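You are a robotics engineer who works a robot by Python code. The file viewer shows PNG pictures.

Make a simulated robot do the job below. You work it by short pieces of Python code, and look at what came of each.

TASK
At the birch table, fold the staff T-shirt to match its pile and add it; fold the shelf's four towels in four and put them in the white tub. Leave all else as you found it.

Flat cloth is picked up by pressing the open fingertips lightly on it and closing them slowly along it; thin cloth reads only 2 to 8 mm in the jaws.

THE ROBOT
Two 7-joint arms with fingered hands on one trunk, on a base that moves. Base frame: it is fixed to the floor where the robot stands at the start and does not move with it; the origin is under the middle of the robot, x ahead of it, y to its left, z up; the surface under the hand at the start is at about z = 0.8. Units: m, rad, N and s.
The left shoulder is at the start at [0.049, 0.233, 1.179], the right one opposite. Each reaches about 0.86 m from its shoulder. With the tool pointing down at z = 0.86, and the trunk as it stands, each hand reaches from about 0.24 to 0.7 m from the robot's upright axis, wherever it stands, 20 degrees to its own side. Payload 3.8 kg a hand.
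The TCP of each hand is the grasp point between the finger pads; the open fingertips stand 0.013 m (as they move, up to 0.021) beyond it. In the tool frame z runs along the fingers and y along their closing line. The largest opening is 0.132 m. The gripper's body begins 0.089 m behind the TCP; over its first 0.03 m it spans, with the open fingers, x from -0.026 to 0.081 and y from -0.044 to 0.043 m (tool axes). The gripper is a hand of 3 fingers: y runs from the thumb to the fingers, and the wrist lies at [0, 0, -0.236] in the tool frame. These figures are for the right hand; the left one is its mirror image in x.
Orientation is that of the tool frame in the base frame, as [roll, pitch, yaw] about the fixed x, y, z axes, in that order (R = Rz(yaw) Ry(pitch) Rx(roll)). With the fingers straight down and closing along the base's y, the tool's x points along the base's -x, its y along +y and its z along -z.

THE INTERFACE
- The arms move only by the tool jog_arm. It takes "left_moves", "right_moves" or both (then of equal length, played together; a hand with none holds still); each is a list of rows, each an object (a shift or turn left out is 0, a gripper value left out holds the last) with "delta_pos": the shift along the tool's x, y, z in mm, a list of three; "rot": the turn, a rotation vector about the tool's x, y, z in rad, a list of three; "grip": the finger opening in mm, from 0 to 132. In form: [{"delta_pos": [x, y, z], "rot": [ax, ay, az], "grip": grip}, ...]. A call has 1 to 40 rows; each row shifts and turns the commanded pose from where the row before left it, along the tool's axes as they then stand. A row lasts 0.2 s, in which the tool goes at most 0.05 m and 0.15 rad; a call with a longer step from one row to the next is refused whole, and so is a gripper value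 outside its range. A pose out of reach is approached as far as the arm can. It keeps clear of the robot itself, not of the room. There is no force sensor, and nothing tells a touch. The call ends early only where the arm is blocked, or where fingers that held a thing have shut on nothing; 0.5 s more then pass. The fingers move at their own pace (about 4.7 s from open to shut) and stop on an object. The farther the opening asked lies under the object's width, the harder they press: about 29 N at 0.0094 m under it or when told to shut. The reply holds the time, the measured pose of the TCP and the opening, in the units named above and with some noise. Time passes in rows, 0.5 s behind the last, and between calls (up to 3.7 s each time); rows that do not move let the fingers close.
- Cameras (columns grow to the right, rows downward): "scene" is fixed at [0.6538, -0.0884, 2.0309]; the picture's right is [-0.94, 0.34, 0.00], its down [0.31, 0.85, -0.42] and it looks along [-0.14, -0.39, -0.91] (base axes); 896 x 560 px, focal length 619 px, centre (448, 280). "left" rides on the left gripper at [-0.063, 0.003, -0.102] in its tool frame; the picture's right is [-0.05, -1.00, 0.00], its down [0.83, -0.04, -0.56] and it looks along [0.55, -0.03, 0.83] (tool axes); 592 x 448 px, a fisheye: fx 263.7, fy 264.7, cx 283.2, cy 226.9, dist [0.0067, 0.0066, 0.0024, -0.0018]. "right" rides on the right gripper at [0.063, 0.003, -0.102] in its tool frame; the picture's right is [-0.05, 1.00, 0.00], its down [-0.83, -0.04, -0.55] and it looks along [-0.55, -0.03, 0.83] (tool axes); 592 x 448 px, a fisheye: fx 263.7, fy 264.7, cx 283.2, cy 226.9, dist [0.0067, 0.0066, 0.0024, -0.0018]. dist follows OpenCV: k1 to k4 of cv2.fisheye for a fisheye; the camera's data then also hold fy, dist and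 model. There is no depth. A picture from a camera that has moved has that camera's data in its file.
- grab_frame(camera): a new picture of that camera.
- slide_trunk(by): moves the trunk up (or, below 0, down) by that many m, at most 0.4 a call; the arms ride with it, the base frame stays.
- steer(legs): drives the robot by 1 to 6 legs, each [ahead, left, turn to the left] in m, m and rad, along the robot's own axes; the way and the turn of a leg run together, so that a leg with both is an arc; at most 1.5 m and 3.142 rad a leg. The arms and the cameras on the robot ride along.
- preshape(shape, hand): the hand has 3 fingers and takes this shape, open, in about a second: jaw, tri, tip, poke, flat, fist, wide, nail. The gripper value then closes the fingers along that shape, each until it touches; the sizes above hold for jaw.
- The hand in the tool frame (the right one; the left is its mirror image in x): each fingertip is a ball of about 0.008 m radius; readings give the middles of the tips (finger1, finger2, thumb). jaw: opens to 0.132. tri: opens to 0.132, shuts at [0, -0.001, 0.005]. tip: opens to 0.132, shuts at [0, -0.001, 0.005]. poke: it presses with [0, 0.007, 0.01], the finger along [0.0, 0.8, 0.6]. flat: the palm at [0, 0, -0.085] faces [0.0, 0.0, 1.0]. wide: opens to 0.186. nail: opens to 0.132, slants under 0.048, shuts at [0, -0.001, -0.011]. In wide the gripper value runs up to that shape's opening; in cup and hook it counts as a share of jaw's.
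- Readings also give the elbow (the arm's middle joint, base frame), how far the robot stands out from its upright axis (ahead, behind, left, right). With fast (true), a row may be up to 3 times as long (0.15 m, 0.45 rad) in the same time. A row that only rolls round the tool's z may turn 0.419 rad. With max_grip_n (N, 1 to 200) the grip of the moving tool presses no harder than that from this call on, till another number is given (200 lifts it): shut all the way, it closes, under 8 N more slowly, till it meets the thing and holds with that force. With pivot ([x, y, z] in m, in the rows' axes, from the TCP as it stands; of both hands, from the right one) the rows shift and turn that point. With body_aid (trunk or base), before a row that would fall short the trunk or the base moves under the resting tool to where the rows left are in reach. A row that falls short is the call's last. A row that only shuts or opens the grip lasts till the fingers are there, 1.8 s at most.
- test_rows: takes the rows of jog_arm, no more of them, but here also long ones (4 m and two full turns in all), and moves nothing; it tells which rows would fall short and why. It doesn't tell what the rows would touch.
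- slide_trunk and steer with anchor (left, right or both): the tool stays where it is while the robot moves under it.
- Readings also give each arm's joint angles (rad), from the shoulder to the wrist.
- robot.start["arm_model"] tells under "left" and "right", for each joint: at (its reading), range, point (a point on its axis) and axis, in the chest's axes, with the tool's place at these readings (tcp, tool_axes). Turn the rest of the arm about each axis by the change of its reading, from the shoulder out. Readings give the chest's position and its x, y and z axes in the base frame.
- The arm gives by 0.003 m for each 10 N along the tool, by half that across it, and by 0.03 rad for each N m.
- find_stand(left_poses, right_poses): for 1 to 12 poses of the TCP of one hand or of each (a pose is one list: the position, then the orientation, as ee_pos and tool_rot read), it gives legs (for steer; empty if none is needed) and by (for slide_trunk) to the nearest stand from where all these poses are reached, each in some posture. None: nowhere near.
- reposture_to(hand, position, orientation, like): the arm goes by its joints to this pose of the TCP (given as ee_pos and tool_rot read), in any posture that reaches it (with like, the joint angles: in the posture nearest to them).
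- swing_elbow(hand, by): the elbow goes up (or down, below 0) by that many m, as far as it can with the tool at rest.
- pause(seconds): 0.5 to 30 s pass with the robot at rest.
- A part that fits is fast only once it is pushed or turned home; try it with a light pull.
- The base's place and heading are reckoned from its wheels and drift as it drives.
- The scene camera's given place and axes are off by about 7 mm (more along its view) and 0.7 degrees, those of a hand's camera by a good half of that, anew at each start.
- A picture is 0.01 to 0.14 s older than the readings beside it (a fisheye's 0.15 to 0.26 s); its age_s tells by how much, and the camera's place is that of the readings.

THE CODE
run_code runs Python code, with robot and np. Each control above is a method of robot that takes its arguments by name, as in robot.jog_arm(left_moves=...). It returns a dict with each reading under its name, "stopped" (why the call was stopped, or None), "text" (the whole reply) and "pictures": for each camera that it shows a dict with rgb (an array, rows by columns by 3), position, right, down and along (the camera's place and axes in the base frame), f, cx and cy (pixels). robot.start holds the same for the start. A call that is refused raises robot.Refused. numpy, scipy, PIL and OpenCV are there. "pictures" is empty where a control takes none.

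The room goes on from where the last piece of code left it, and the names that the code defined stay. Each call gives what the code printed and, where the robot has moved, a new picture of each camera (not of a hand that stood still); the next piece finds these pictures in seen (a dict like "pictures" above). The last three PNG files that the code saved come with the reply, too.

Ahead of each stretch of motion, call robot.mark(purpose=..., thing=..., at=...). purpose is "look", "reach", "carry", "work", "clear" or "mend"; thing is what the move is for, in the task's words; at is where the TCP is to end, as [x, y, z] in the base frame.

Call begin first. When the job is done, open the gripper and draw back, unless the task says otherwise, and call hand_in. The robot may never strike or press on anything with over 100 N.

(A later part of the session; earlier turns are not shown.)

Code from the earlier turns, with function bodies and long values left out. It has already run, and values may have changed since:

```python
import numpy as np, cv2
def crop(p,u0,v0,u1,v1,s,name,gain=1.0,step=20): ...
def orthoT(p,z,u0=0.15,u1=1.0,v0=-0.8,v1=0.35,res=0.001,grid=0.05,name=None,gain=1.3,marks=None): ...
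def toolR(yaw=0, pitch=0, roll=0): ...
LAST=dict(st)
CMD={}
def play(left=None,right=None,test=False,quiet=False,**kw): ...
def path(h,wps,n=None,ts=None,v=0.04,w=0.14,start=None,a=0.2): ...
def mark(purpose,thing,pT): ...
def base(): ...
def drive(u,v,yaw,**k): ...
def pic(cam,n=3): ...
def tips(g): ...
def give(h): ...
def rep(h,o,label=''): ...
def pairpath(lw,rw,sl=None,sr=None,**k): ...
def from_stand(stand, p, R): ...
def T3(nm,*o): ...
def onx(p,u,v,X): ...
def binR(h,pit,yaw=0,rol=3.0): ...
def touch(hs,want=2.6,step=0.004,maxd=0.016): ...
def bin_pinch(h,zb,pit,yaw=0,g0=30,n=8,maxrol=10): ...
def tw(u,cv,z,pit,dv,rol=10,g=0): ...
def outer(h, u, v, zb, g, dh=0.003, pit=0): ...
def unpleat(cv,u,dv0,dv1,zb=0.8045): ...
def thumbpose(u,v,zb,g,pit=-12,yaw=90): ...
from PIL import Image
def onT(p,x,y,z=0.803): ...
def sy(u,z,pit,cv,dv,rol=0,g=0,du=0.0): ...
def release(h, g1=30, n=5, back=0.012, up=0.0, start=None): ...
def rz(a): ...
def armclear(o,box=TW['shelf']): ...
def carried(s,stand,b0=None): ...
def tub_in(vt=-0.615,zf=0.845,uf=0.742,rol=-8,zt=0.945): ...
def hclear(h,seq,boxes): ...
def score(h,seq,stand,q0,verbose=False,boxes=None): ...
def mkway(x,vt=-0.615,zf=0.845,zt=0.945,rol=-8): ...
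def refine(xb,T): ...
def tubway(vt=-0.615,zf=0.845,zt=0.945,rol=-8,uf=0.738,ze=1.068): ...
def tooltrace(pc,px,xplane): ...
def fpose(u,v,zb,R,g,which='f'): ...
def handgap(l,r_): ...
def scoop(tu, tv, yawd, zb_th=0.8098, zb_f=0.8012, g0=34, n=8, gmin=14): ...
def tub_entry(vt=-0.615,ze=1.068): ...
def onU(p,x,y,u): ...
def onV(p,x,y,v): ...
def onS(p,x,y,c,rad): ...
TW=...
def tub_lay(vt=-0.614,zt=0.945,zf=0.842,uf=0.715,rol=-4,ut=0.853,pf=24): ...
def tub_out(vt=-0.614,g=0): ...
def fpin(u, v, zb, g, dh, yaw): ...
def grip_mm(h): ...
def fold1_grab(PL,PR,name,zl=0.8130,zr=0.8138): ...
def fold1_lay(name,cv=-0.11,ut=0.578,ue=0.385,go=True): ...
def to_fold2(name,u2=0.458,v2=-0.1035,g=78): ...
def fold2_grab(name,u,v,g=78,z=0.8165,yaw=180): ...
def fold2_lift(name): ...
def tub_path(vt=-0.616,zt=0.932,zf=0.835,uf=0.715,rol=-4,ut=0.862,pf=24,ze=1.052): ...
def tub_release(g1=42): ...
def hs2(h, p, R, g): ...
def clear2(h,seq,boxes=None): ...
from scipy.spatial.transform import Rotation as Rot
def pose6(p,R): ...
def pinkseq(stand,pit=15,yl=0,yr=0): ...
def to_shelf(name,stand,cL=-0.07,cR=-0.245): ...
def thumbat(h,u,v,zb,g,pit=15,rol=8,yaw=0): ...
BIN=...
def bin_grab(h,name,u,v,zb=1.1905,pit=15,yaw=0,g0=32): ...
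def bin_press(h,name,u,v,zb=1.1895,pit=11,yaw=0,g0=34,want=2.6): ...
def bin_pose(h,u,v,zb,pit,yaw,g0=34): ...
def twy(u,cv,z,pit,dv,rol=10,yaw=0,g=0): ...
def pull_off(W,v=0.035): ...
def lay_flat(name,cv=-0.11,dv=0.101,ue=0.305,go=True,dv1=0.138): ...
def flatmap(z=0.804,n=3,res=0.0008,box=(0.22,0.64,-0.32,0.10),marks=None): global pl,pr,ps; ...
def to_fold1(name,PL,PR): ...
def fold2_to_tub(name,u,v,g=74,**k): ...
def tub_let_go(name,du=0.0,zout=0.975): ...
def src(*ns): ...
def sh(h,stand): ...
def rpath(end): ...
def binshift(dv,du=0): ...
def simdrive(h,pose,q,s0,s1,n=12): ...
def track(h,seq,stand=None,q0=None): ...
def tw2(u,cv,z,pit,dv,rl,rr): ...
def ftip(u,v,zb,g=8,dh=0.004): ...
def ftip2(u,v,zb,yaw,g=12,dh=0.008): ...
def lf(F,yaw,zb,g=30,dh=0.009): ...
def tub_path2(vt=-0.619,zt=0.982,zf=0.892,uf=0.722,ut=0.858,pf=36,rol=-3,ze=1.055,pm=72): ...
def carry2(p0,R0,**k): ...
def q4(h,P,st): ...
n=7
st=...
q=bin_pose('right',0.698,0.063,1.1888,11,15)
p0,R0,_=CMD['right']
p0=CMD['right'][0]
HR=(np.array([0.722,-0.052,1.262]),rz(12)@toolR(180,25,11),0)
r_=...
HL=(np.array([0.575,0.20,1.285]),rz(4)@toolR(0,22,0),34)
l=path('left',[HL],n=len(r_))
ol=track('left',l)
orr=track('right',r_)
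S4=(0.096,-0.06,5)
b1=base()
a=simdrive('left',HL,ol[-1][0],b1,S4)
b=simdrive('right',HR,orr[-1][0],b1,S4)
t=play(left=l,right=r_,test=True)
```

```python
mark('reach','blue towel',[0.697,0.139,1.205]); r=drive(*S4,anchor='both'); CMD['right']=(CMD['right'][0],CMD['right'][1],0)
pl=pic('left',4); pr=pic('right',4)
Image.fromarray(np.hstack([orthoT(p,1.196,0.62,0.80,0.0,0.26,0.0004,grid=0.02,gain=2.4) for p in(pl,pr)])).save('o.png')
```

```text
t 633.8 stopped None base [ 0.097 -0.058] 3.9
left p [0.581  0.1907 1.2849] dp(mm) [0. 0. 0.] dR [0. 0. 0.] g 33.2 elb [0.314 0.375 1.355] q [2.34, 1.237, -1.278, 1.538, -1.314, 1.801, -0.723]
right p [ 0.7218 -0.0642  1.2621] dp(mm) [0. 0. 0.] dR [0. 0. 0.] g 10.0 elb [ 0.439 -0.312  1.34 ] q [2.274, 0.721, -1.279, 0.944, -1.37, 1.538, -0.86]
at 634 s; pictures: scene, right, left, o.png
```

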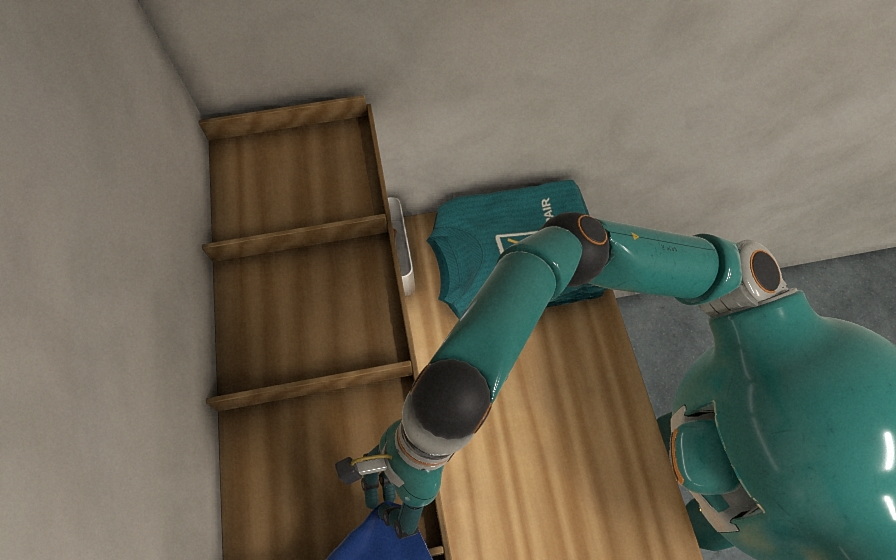

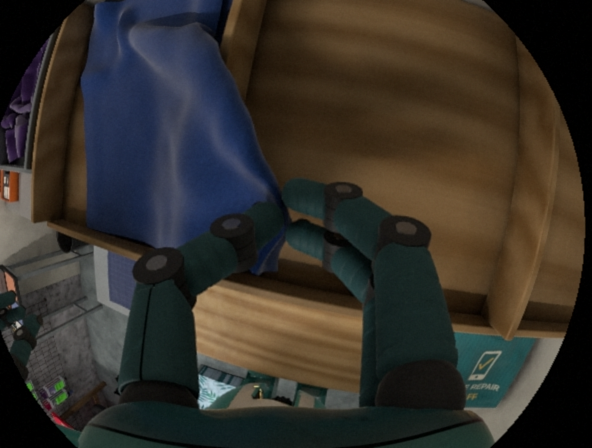

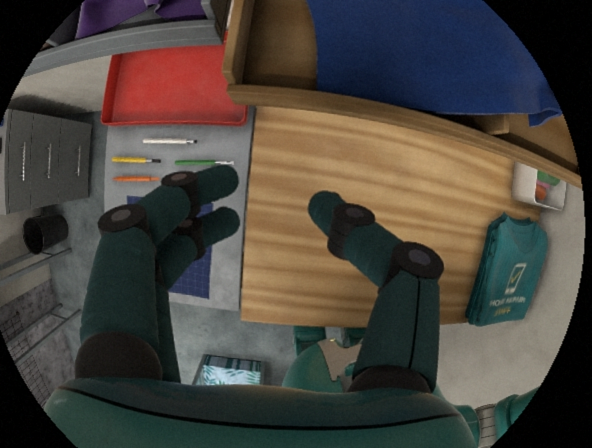

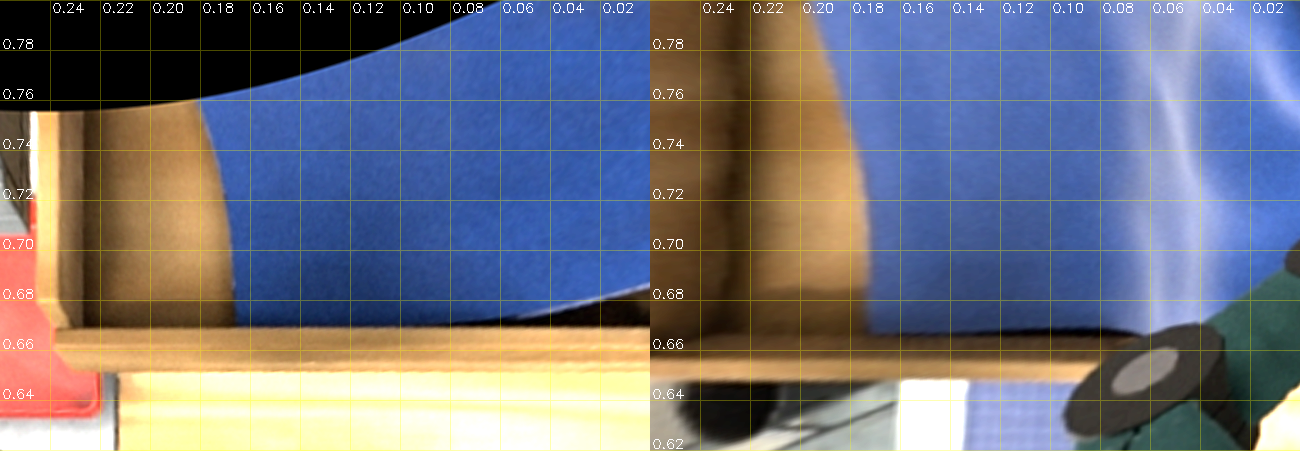

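```python
q=bin_pose('left',0.702,0.125,1.1895,11,0)
a=path('left',[(q[0]+[-0.028,0.014,0.06],binR('left',17,2,2),34),(q[0]+[0,0,0.016],q[1],34),q],v=0.03)
clear2('left',a,BIN); print('gap',handgap(a,[CMD['right']]*len(a))); rep('left',track('left',a))
t=play(left=a,test=True)
if 'every row' in t['text']:
    mark('reach','blue towel',q[0]); play(left=a,quiet=True); print('give',give('left'))
    touch(['left'],want=3.6,step=0.002,maxd=0.004); zb=1.1895+CMD['left'][0][2]-q[0][2]; gv=give('left'); print(zb,gv)
    if gv>2.6:
        mark('work','blue towel',q[0]); r=play(left=bin_pinch('left',zb-0.0005,11,0,g0=34,n=9,maxrol=8)[1:-1]); print(LAST['left_fingertips'])
        pl=pic('left',3); crop(pl,160,120,400,320,4,'a.png',gain=2.6)
```

```text
left 8 {'lip': (0.019, 7, 6), 'd0': (0.058, 7, 15), 'd1': (0.291, 7, 15), 'd2': (0.524, 7, 15), 'd3': (0.757, 7, 15), 'd4': (0.044, 7, 7)}
gap 0.099
    left maxerr 0.0001 elb vmin 0.233 zmin 1.33 end elb [0.41 0.24 1.33] wr vmin 0.111 margins [0.63 1.11 1.17 0.76 1.46 0.2  1.94]
test 8 rows, step 1 : every row is in reach
left fingertips at the last pose, as now bent (base frame): [[0.73, 0.03, 1.202], [0.707, 0.034, 1.197], [0.71, -0.018, 1.198]]
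give 4.785497112099524
1.1895000000000002 4.785497112099524
t 638.3 stopped None base [ 0.097 -0.058] 3.9
left p [0.7008 0.1108 1.2054] dp(mm) [-1.2  0.7  3. ] dR [0.3 0.1 0.1] g 6.9 elb [0.414 0.215 1.328] q [2.253, 0.653, -1.41, 0.796, -1.454, 1.824, -1.035]
right p [ 0.7212 -0.0644  1.2622] dp(mm) [-0.6 -0.3  0.1] dR [-0.1 -0.  -0. ] g 10.0 elb [ 0.439 -0.312  1.34 ] q [2.274, 0.721, -1.279, 0.944, -1.37, 1.538, -0.86]
[[-0.0124, -0.003, 0.0002], [0.0122, 0.0112, 0.003], [-0.0003, -0.0034, -0.0001]]
at 638 s; pictures: scene, left, a.png
```

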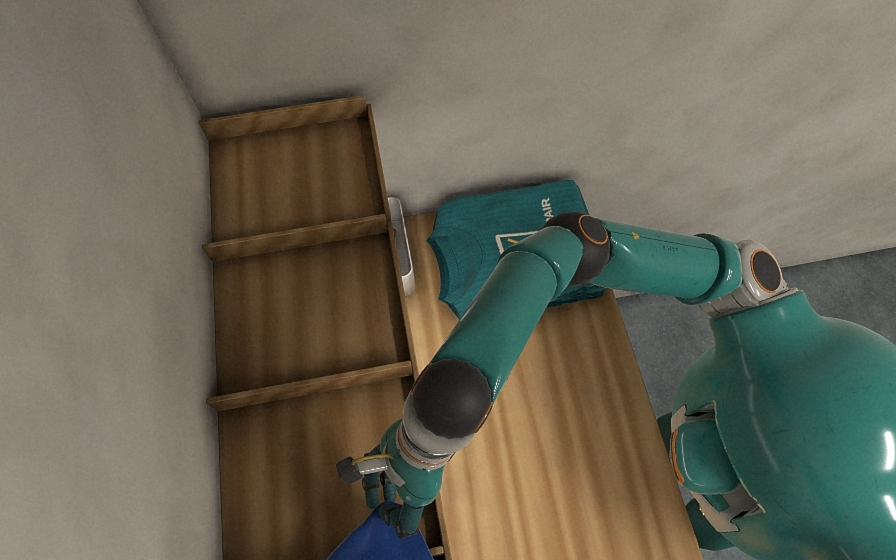

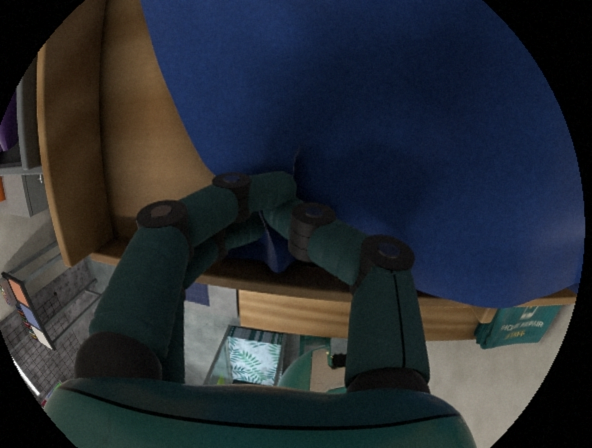

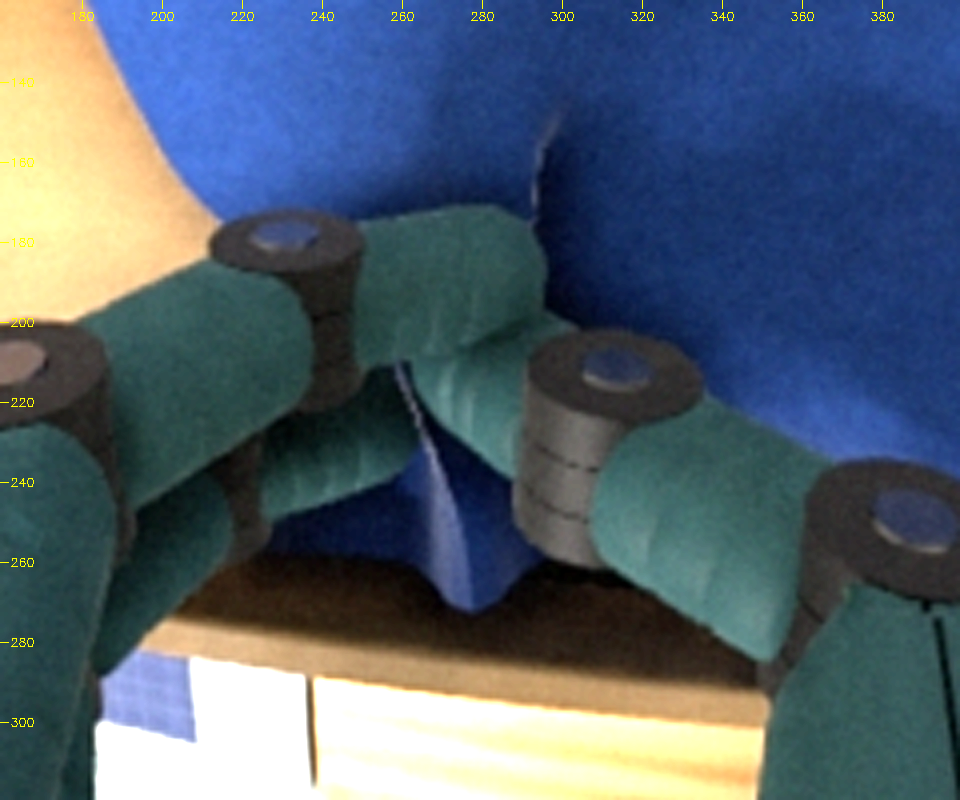

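```python
W=[twy(0.70,0.022,1.268,21,0.091,8,4),twy(0.63,0.012,1.296,16,0.095,10,4)]
l,r_=pull_off(W,v=0.028)
b1=base(); SF=(0.0,-0.12,0)
print([carried(x,SF)[0].round(3) for x in W[-1]])
t=play(left=l,right=r_,test=True)
if 'every row' in t['text']:
    mark('carry','blue towel',[0.53,-0.18,1.296]); r=play(left=l,right=r_)
    if not r['stopped'] and LAST['right_grip_width']>0.004:
        r=drive(*SF)
        for h in('left','right'): CMD[h]=(CMD[h][0],CMD[h][1],0)
        print(LAST['left_fingertips'])
```

```text
gap 0.083
left 10 {'lip': (0.019, 0, 6), 'd0': (0.05, 0, 15), 'd1': (0.283, 0, 15), 'd2': (0.516, 0, 15), 'd3': (0.748, 0, 15), 'd4': (0.067, 0, 7)}
right 10 {'lip': (0.042, 5, 9), 'd0': (0.044, 0, 13), 'd1': (0.111, 0, 11), 'd2': (0.332, 8, 11), 'd3': (0.559, 9, 11), 'd4': (0.259, 0, 15)}
    left maxerr 0.0002 elb vmin 0.225 zmin 1.33 end elb [0.37 0.31 1.36] wr vmin 0.088 margins [0.65 1.09 1.18 0.79 1.42 0.21 1.99]
    right maxerr 0.0003 elb vmin -0.332 zmin 1.34 end elb [ 0.42 -0.33  1.37] wr vmin -0.127 margins [0.6  1.08 1.25 0.85 1.49 0.25 2.15]
[array([0.536, 0.009, 1.296]), array([ 0.537, -0.181,  1.296])]
test 10 rows, step 1 : every row is in reach
left fingertips at the last pose, as now bent (base frame): [[0.643, -0.001, 1.3], [0.622, 0.013, 1.288], [0.632, -0.001, 1.297]]
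right fingertips at the last pose, as now bent (base frame): [[0.626, -0.197, 1.295], [0.603, -0.194, 1.287], [0.615, -0.18, 1.296]]
t 640.8 stopped None base [ 0.097 -0.058] 3.9
left p [0.6227 0.1077 1.2964] dp(mm) [-0.7  1.   0.4] dR [ 0.2 -0.  -0.1] g 4.7 elb [0.363 0.307 1.36 ] q [2.328, 0.979, -1.243, 1.194, -1.241, 1.785, -0.702]
right p [ 0.6364 -0.0826  1.2955] dp(mm) [-0.3  0.2 -0.5] dR [-0.1 -0.2 -0.3] g 9.8 elb [ 0.419 -0.333  1.368] q [2.365, 0.805, -1.25, 1.101, -1.255, 1.758, -0.625]
t 642.7 stopped None base [-0.002 -0.118] -0.2
left p [0.5394 0.0069 1.2954] dp(mm) [0. 0. 0.] dR [0. 0. 0.] g 4.6 elb [0.295 0.224 1.36 ] q [2.328, 0.976, -1.244, 1.19, -1.241, 1.785, -0.703]
right p [ 0.5388 -0.1833  1.2948] dp(mm) [0. 0. 0.] dR [0. 0. 0.] g 9.7 elb [ 0.303 -0.417  1.367] q [2.365, 0.803, -1.25, 1.1, -1.255, 1.758, -0.627]
[[-0.0124, -0.003, 0.0002], [0.012, 0.0097, 0.0035], [-0.0001, -0.0041, 0.0013]]
at 643 s; pictures: scene, right, left
```

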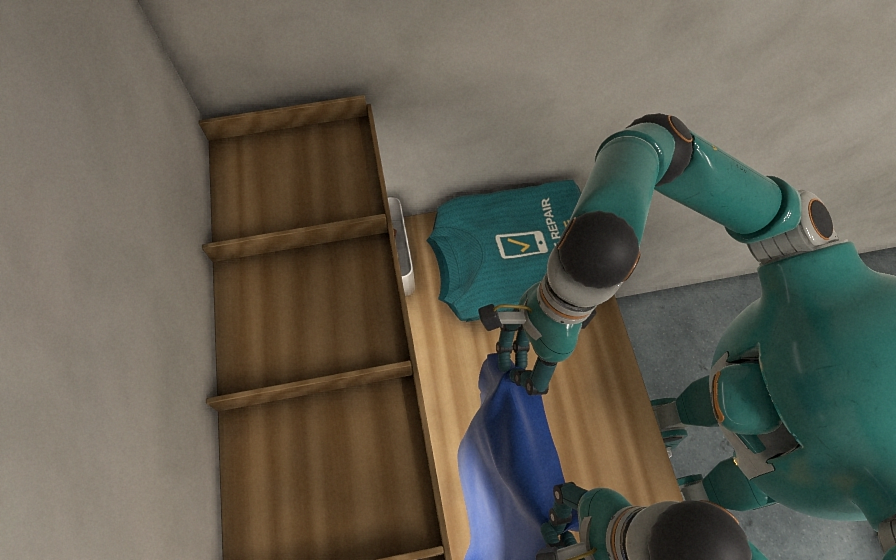

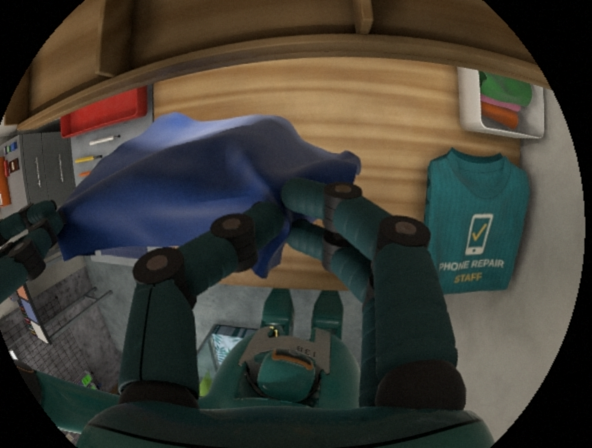

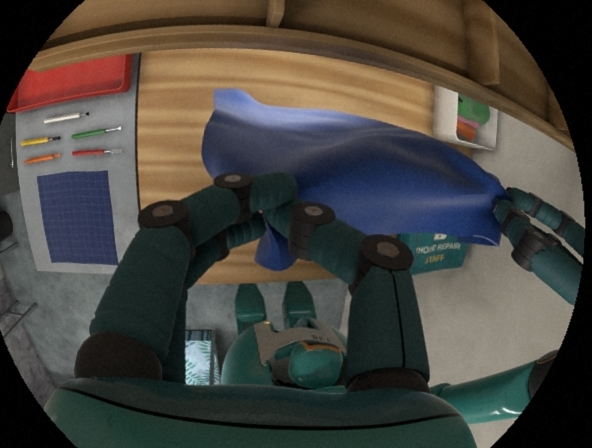

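```python
cv=-0.105; dv=0.101
W=[tw(0.548,-0.098,1.17,15,0.099,10),tw(0.588,cv,1.068,22,dv,10),tw(0.555,cv,1.015,18,dv,10),tw(0.457,cv,0.923,8,dv,8),tw(0.358,cv,0.858,0,dv,2),tw(0.328,cv,0.836,-1,dv-0.003,-2),tw(0.311,cv,0.8195,-1,dv-0.007,-2)]
l,r_=pairpath([w[0] for w in W],[w[1] for w in W],v=0.03,a=0.15)
rep('left',track('left',l)); rep('right',track('right',r_)); c1=clear2('left',l,{'shelf':TW['shelf']}); c2=clear2('right',r_,{'shelf':TW['shelf']})
t=play(left=l,right=r_,test=True)
if 'every row' in t['text'] and min(c1,c2)>0.012:
    mark('carry','blue towel',r_[-1][0]); r=play(left=l,right=r_); flatmap()
    crop(pr,200,130,420,310,4,'a.png',gain=2.4); crop(pl,150,130,370,310,4,'b.png',gain=2.4)
```

```text
left maxerr 0.0002 elb vmin 0.229 zmin 1.16 end elb [0.34 0.26 1.16] wr vmin -0.019 margins [0.65 1.31 0.92 0.23 1.04 0.24 2.31]
    right maxerr 0.0002 elb vmin -0.516 zmin 1.16 end elb [ 0.35 -0.47  1.16] wr vmin -0.245 margins [0.62 1.19 0.92 0.3  1.07 0.26 2.39]
left 25 {'shelf': (0.019, 9, 4)}
right 25 {'shelf': (0.019, 9, 4)}
test 25 rows, step 1 : every row is in reach
left fingertips at the last pose, as now bent (base frame): [[0.316, -0.067, 0.819], [0.294, -0.05, 0.816], [0.304, -0.066, 0.819]]
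right fingertips at the last pose, as now bent (base frame): [[0.284, -0.259, 0.817], [0.26, -0.255, 0.816], [0.275, -0.241, 0.818]]
t 653.3 stopped None base [-0.002 -0.118] -0.2
left p [ 0.3099 -0.0109  0.8195] dp(mm) [-1.1  0.1  0. ] dR [ 0.1  0.1 -0. ] g 1.6 elb [0.342 0.261 1.154] q [1.63, 0.909, -1.627, 2.278, -1.822, 1.295, 0.188]
right p [ 0.3106 -0.1998  0.8204] dp(mm) [-0.4 -0.8  0.9] dR [ 0.2 -0.2  0. ] g 8.5 elb [ 0.353 -0.471  1.156] q [1.682, 0.792, -1.641, 2.215, -1.796, 1.281, 0.232]
at 653 s; pictures: scene, right, left, o.png, a.png, b.png
```

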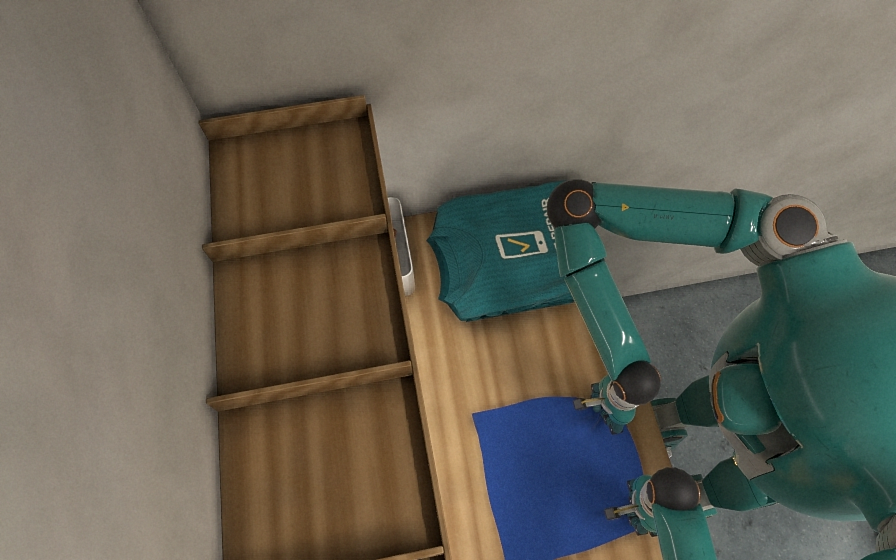

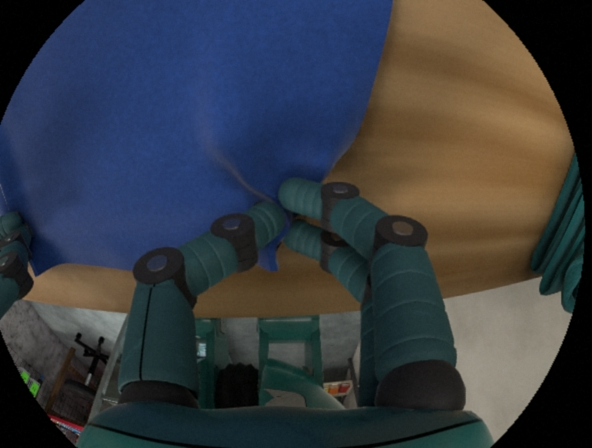

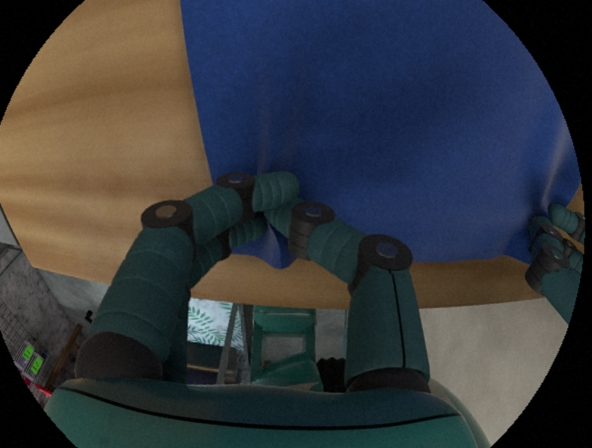

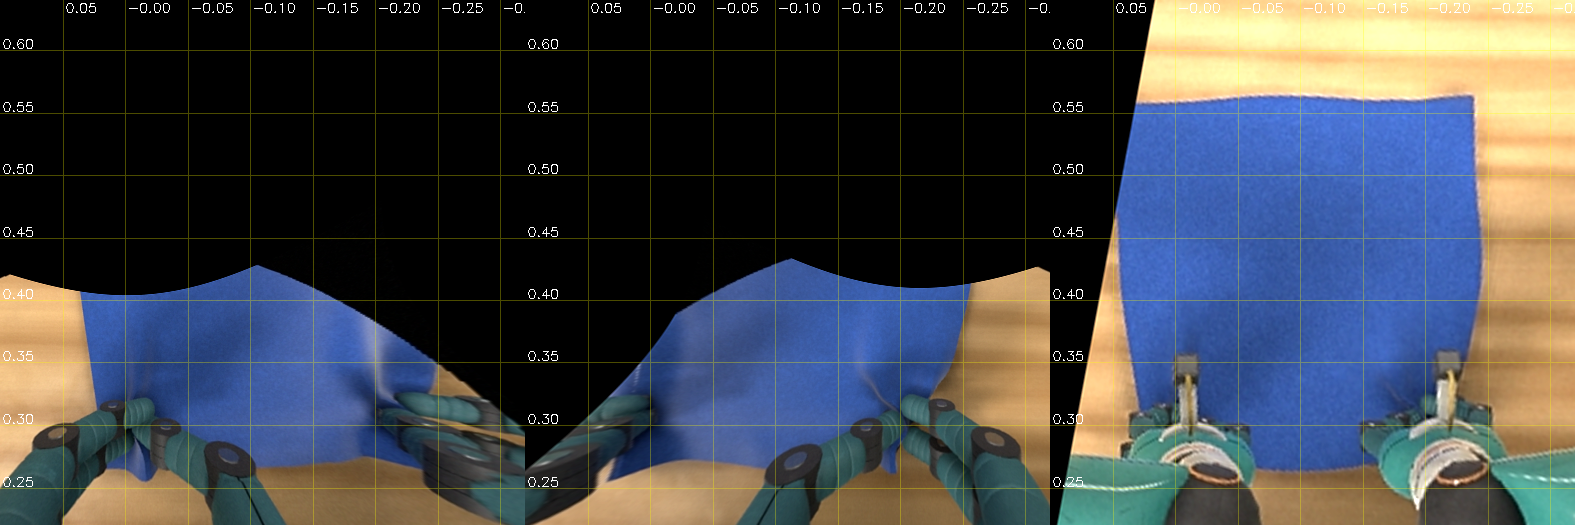

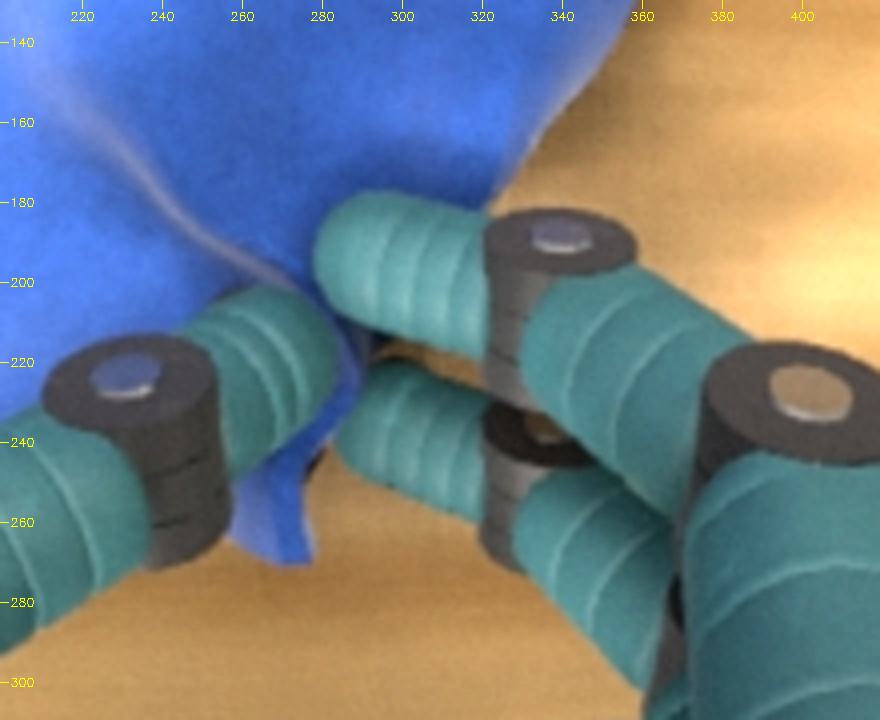

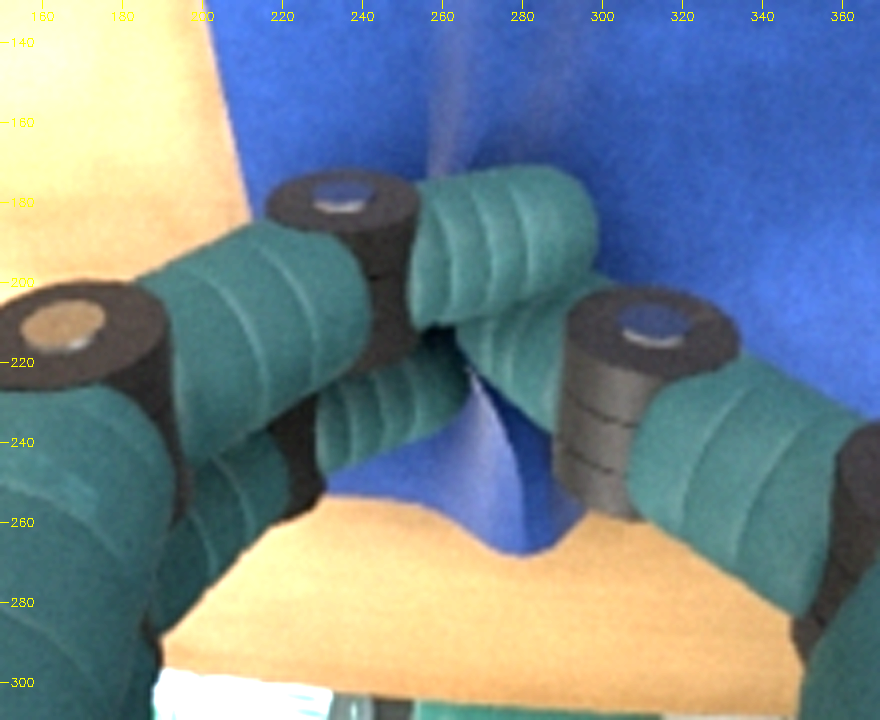

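```python
p0,R0,_=CMD['right']
a=path('right',[([0.312,-0.192,0.832],toolR(180,-1,-5),0),([0.314,-0.175,0.829],toolR(180,-1,-7),0),([0.316,-0.158,0.8215],toolR(180,-1,-5),0)],v=0.008)
print(len(a),handgap([CMD['left']]*len(a),a))
mark('work','blue towel',a[-1][0]); r=play(right=a)
pr=pic('right',4); pl=pic('left',3); crop(pr,200,130,420,310,4,'a.png',gain=2.4)
Image.fromarray(np.hstack([orthoT(p,0.805,0.22,0.42,-0.26,0.06,0.00045,grid=0.02,gain=2.2) for p in(pl,pr)])).save('c.png')
```

```text
9 0.034
t 655.4 stopped None base [-0.002 -0.118] -0.2
left p [ 0.3101 -0.0108  0.8195] dp(mm) [-0.9  0.2  0. ] dR [ 0.1  0.1 -0. ] g 1.6 elb [0.342 0.262 1.154] q [1.63, 0.911, -1.625, 2.278, -1.82, 1.295, 0.187]
right p [ 0.3152 -0.1587  0.8223] dp(mm) [-0.8 -0.7  0.8] dR [-0.1  0.1 -0.2] g 8.4 elb [ 0.367 -0.417  1.151] q [1.721, 0.621, -1.616, 2.08, -1.724, 1.351, 0.264]
at 655 s; pictures: scene, right, a.png, c.png
```

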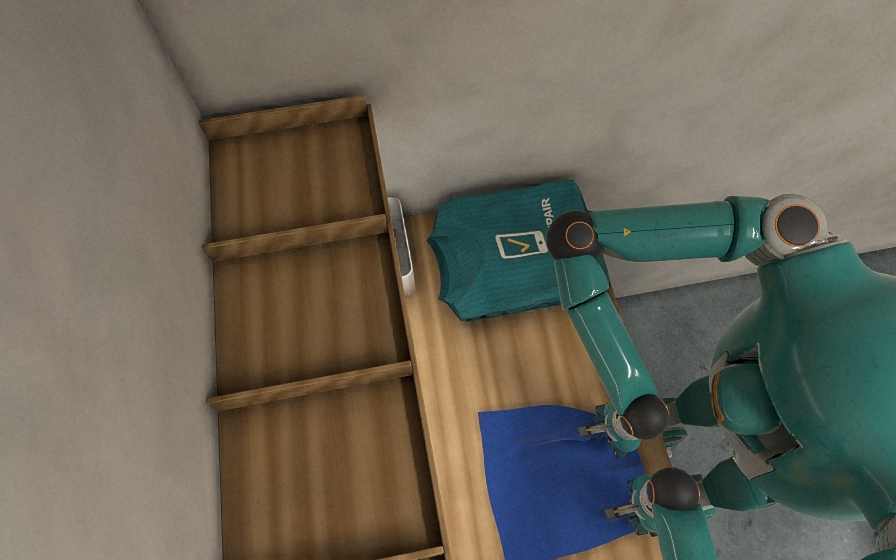

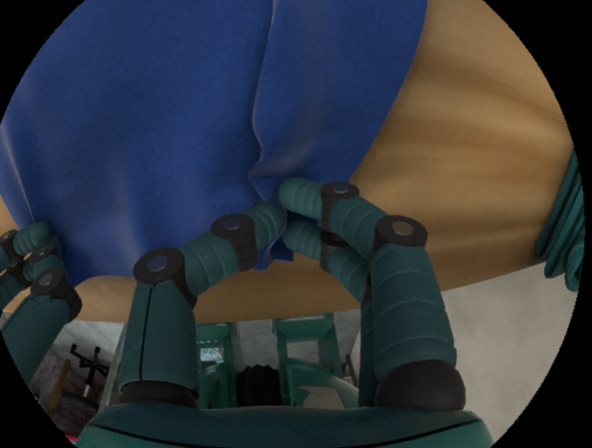

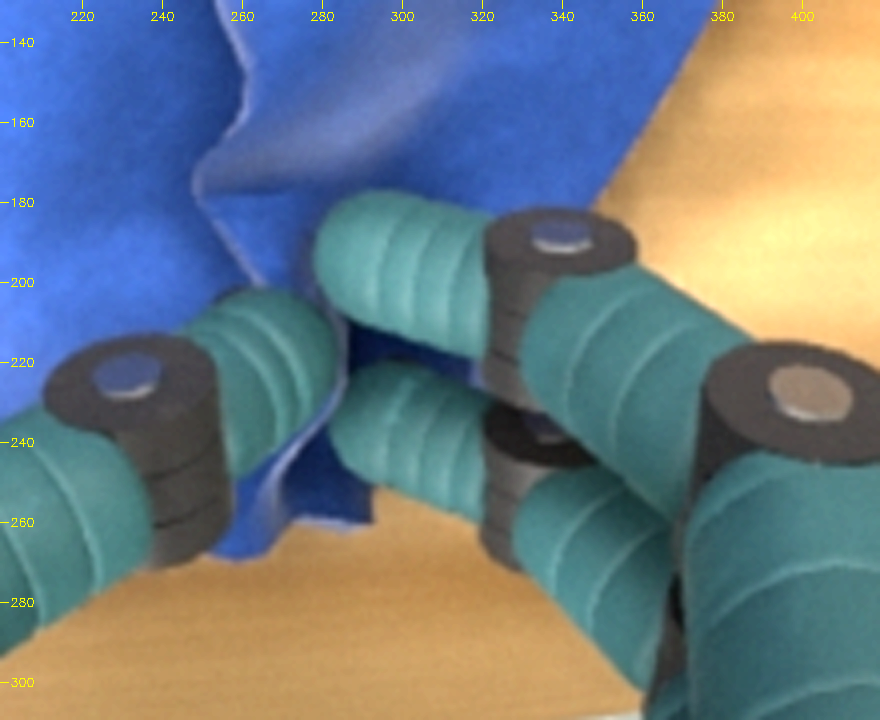

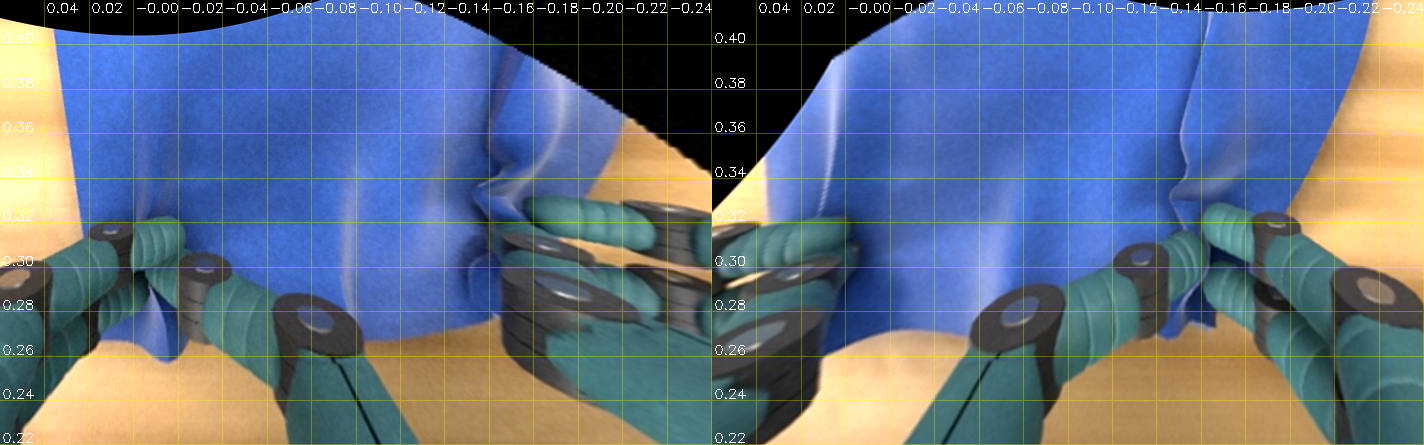

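```python
gs=[10,14,18,22,26,30,33,36,38,40,40]; l=[]; r_=[]; n=len(gs)
for i,g in enumerate(gs):
    dh=np.interp(g,[10,40],[0.003,0.011]); f=max(0,(i-1)/(n-2)); fl=max(0,(i-5)/(n-6))
    l.append(outer('left',0.311,0.001+0.002*min(i,2)+0.017*fl,0.8012,g,dh)); r_.append(outer('right',0.316-0.007*f,-0.171-0.068*f,0.8007,g,dh))
print(handgap(l,r_)); t=play(left=l,right=r_,test=True)
if 'every row' in t['text']:
    mark('clear','blue towel',r_[-1][0]); r=play(left=l,right=r_); flatmap()
```

```text
0.049
test 11 rows, step 1 : every row is in reach
left fingertips at the last pose, as now bent (base frame): [[0.317, -0.062, 0.82], [0.295, -0.045, 0.812], [0.305, -0.06, 0.819]]
right fingertips at the last pose, as now bent (base frame): [[0.28, -0.269, 0.813], [0.256, -0.266, 0.813], [0.27, -0.254, 0.819]]
Traceback (most recent call last):
  File "code249", line 7, in <module>
    mark('clear','blue towel',r_[-1][0]); r=play(left=l,right=r_); flatmap()
                                            ~~~~^^^^^^^^^^^^^^^^^
  File "code6", line 44, in play
    r=robot.jog_arm(**a,**kw); upd(r)
Refused: row 1 steps farther than a row can; nothing moved
at 655 s; pictures: scene
```

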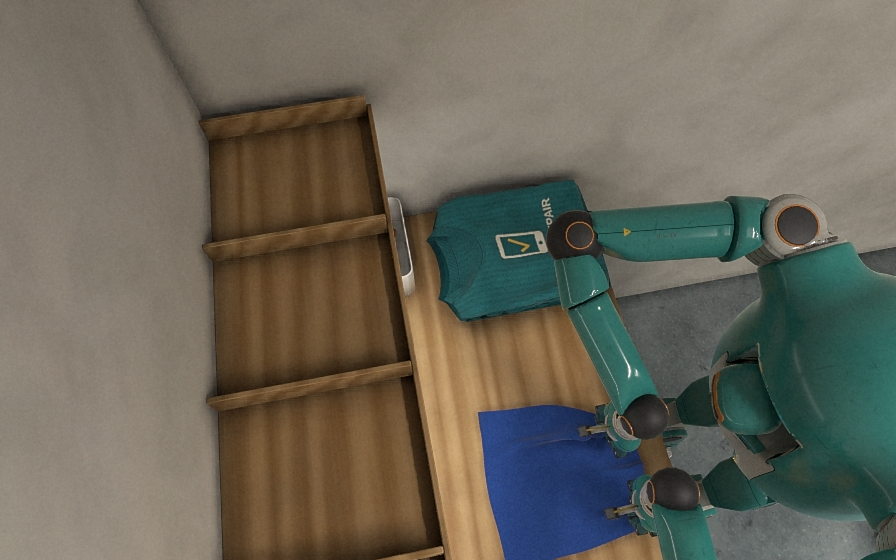

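```python
def half(a,b,g):
    R=Rot.from_matrix(a[1])*Rot.from_rotvec((Rot.from_matrix(a[1]).inv()*Rot.from_matrix(b[1])).as_rotvec()/2)
    return ((a[0]+b[0])/2,R.as_matrix(),g)
l=[half(CMD['left'],l[0],0)]+l; r_=[half(CMD['right'],r_[0],0)]+r_
r=play(left=l,right=r_); flatmap()
```

```text
t 658.3 stopped None base [-0.002 -0.118] -0.2
left p [ 0.3102 -0.0066  0.8211] dp(mm) [-0.8 -1.6  2.1] dR [-0.1 -0.3  0. ] g 39.5 elb [0.305 0.319 1.154] q [1.539, 1.105, -1.602, 2.365, -1.916, 1.075, 0.093]
right p [ 0.3086 -0.2093  0.8218] dp(mm) [-0.4  2.7  3.3] dR [ 0.3 -0.4  0.3] g 39.3 elb [ 0.32  -0.537  1.152] q [1.585, 0.997, -1.616, 2.33, -1.915, 1.08, 0.15]
at 658 s; pictures: scene, right, left, o.png
```

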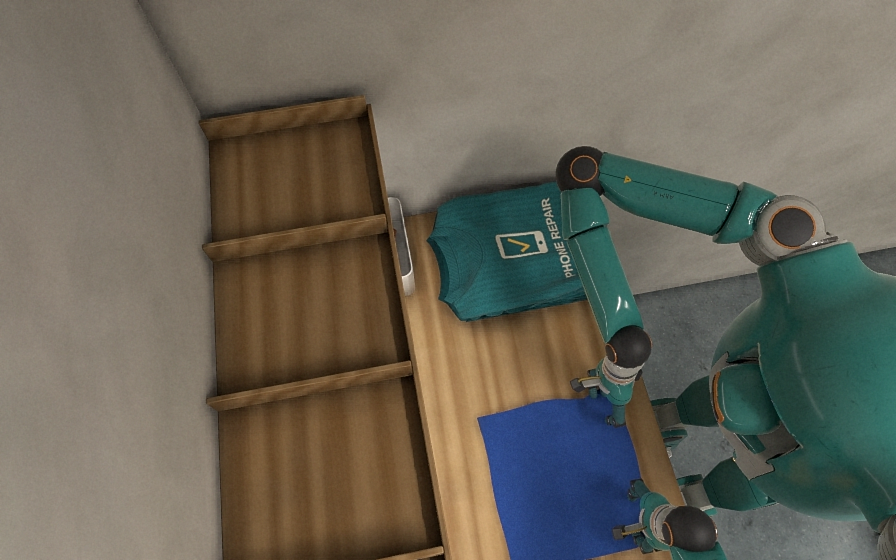

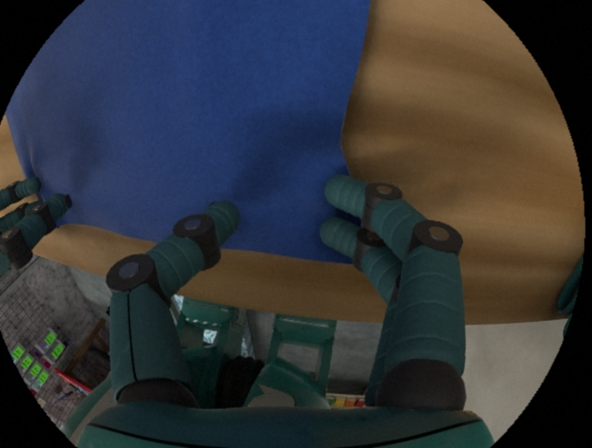

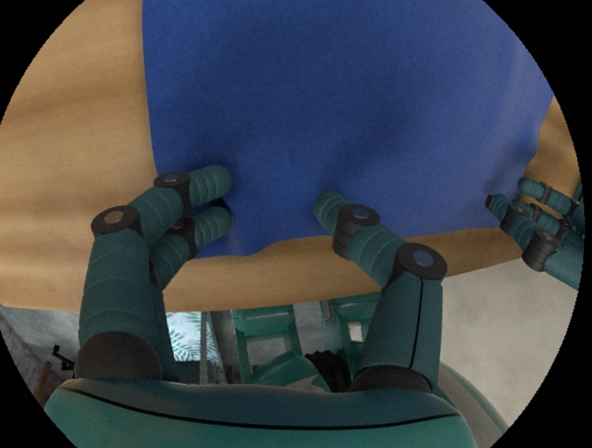

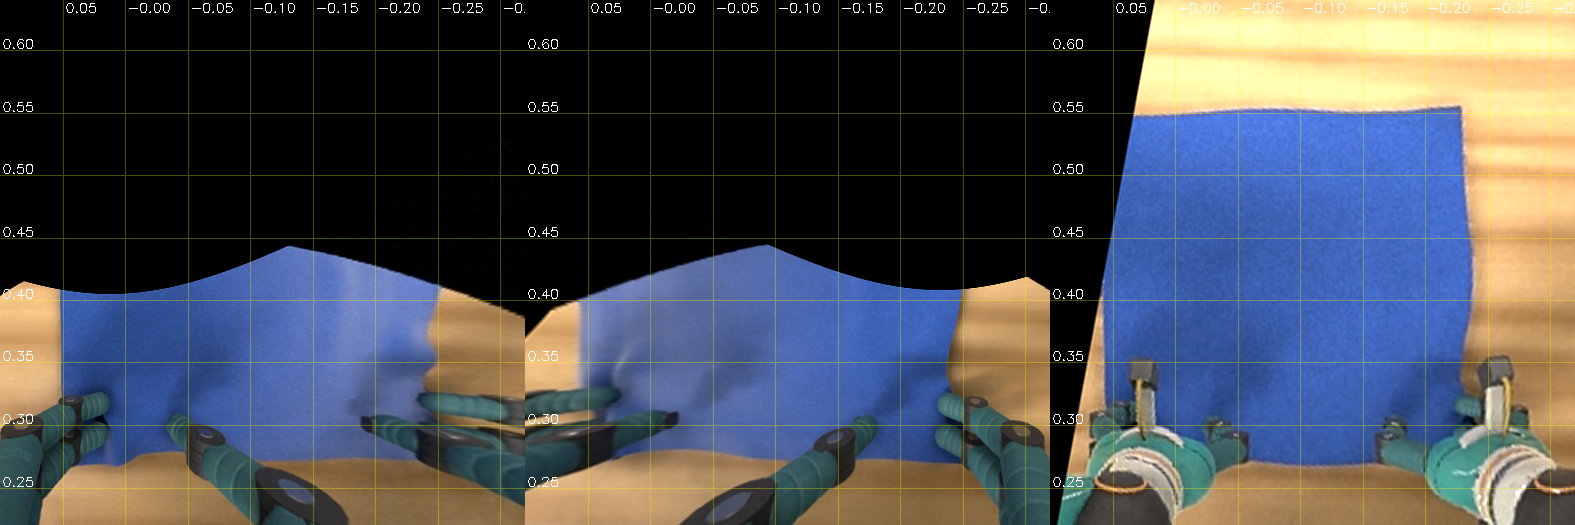

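```python
PL=[0.412,0.012]; PR=[0.413,-0.208]
r=to_fold1('blue towel',PL,PR)
```

```text
test 16 rows, step 1 : every row is in reach
left fingertips at the last pose, as now bent (base frame): [[0.382, -0.039, 0.85], [0.377, -0.063, 0.85], [0.436, -0.06, 0.851]]
right fingertips at the last pose, as now bent (base frame): [[0.342, -0.281, 0.85], [0.348, -0.258, 0.85], [0.401, -0.279, 0.851]]
t 661.9 stopped None base [-0.002 -0.118] -0.2
left p [0.4117 0.0125 0.8559] dp(mm) [-0.3  0.5  0.9] dR [0.1 0.2 0.1] g 36.1 elb [0.327 0.286 1.176] q [1.649, 1.014, -1.513, 2.016, -1.644, 1.297, 1.379]
right p [ 0.4122 -0.2093  0.8555] dp(mm) [-0.8 -1.3  0.5] dR [-0.3 -0.1 -0.1] g 37.5 elb [ 0.345 -0.489  1.171] q [1.691, 0.859, -1.517, 1.939, -1.641, 1.314, 1.436]
at 662 s; pictures: scene, right, left, o.png
```

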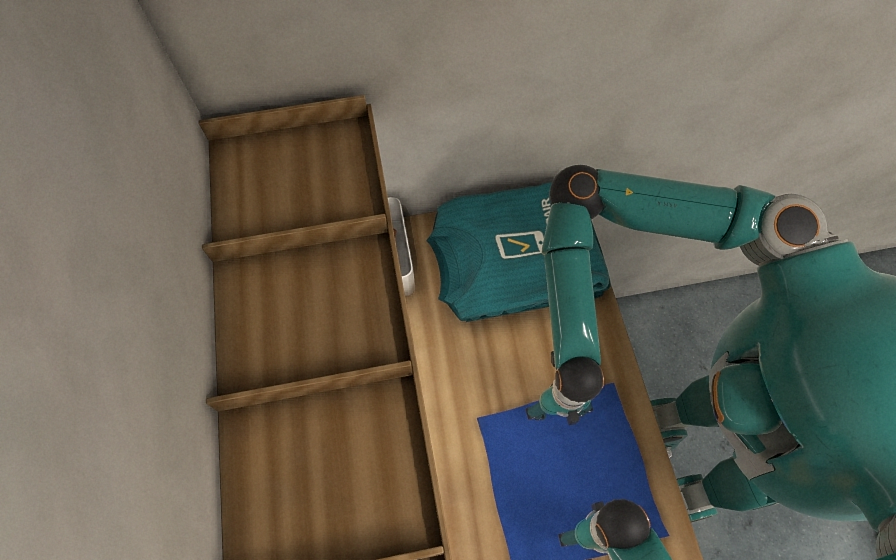

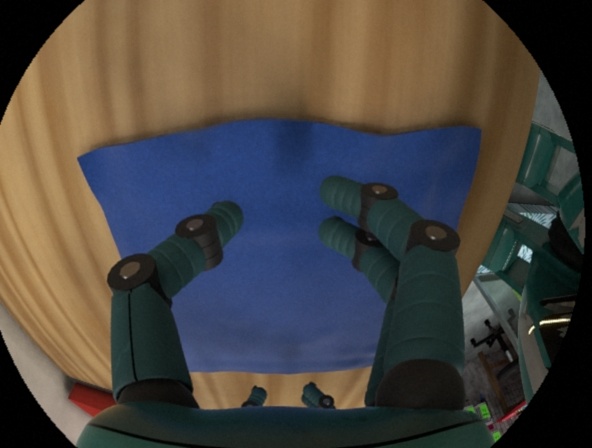

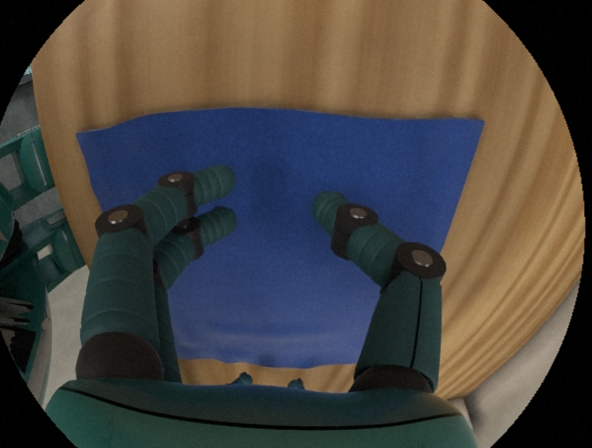

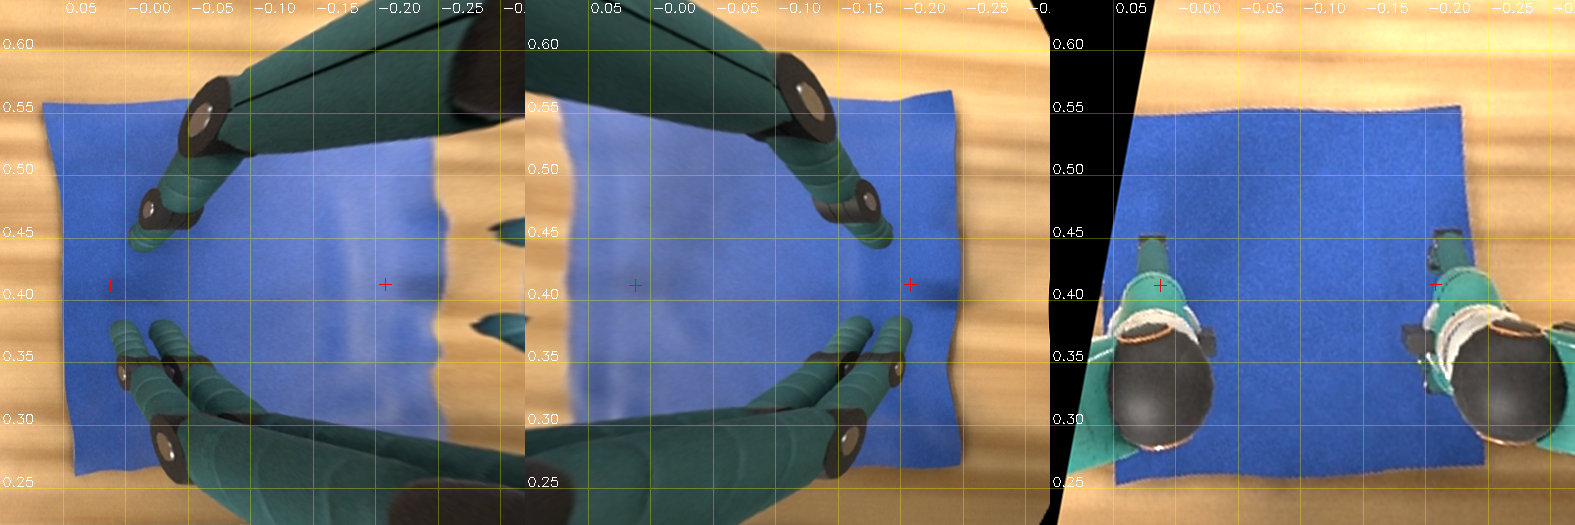

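```python
PL=[0.4095,0.011]; PR=[0.4165,-0.207]
def away(pL,RL,pR,RR,cv=-0.105,ut=0.318,ue=0.512):
    dv=np.linalg.norm((pL-pR)[:2])/2+0.0008; m=(pL+pR)/2
    W1=[((pL+[-0.002,0,0.055],RL,0),(pR+[-0.002,0,0.055],RR,0)),sy(m[0]-0.02,0.935,-5,(m[1]+cv)/2,dv),sy(ut+0.02,0.972,-12,cv,dv)]
    W2=[sy(ut,0.958,-15,cv,dv),sy(ut+0.03,0.922,-20,cv,dv),sy(ut+0.10,0.865,-26,cv,dv),sy(ue-0.035,0.832,-29,cv,dv),sy(ue,0.8225,-30,cv,dv)]
    W=W1+W2
    l,r_=pairpath([w[0] for w in W],[w[1] for w in W],sl=(pL,RL,0),sr=(pR,RR,0),v=0.026,a=0.12)
    return l+release('left',start=l[-1],n=4),r_+release('right',start=r_[-1],n=4)
l,r_=away(np.r_[PL,0.8134],toolR(91.8),np.r_[PR,0.8138],toolR(91.8))
ol=track('left',l); orr=track('right',r_); rep('left',ol); rep('right',orr); print(armclear(ol),armclear(orr),hclear('left',l,[TW['shelf']]))
t=play(left=l,right=r_,test=True)
if 'every row' in t['text']:
    r=fold1_grab(PL,PR,'blue towel',zl=0.8134,zr=0.8138); print(LAST['left_fingertips'],LAST['right_fingertips'])
```

```text
left maxerr 0.0001 elb vmin 0.127 zmin 1.11 end elb [0.37 0.13 1.11] wr vmin 0.005 margins [1.15 0.86 1.02 0.35 1.14 0.26 1.58]
    right maxerr 0.0002 elb vmin -0.508 zmin 1.1 end elb [ 0.36 -0.33  1.11] wr vmin -0.215 margins [1.13 0.71 1.02 0.41 1.16 0.23 1.52]
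0.094 0.094 0.0988417916254887
test 26 rows, step 1 : every row is in reach
left fingertips at the last pose, as now bent (base frame): [[0.485, -0.064, 0.837], [0.481, -0.087, 0.837], [0.528, -0.083, 0.811]]
right fingertips at the last pose, as now bent (base frame): [[0.444, -0.305, 0.837], [0.448, -0.282, 0.837], [0.492, -0.301, 0.811]]
give 2.8000000000000247 3.0999999999999917
t 665.1 stopped None base [-0.002 -0.118] -0.2
left p [0.4084 0.0113 0.8142] dp(mm) [-1.1  0.3  0.8] dR [ 0.1  0.1 -0.3] g 8.5 elb [0.329 0.281 1.15 ] q [1.578, 0.97, -1.546, 1.983, -1.735, 1.248, 1.415]
right p [ 0.4151 -0.2077  0.8158] dp(mm) [-1.4 -0.7  2. ] dR [-0.2  0.  -0.3] g 12.2 elb [ 0.347 -0.482  1.146] q [1.628, 0.813, -1.552, 1.883, -1.712, 1.267, 1.403]
[[-0.0118, 0.0092, 0.0032], [0.0123, 0.0093, 0.0028], [0.0, -0.0057, 0.0008]] [[0.0124, 0.0092, 0.0036], [-0.0123, 0.0119, 0.0037], [-0.0002, -0.0071, 0.0]]
at 665 s; pictures: scene, right, left
```

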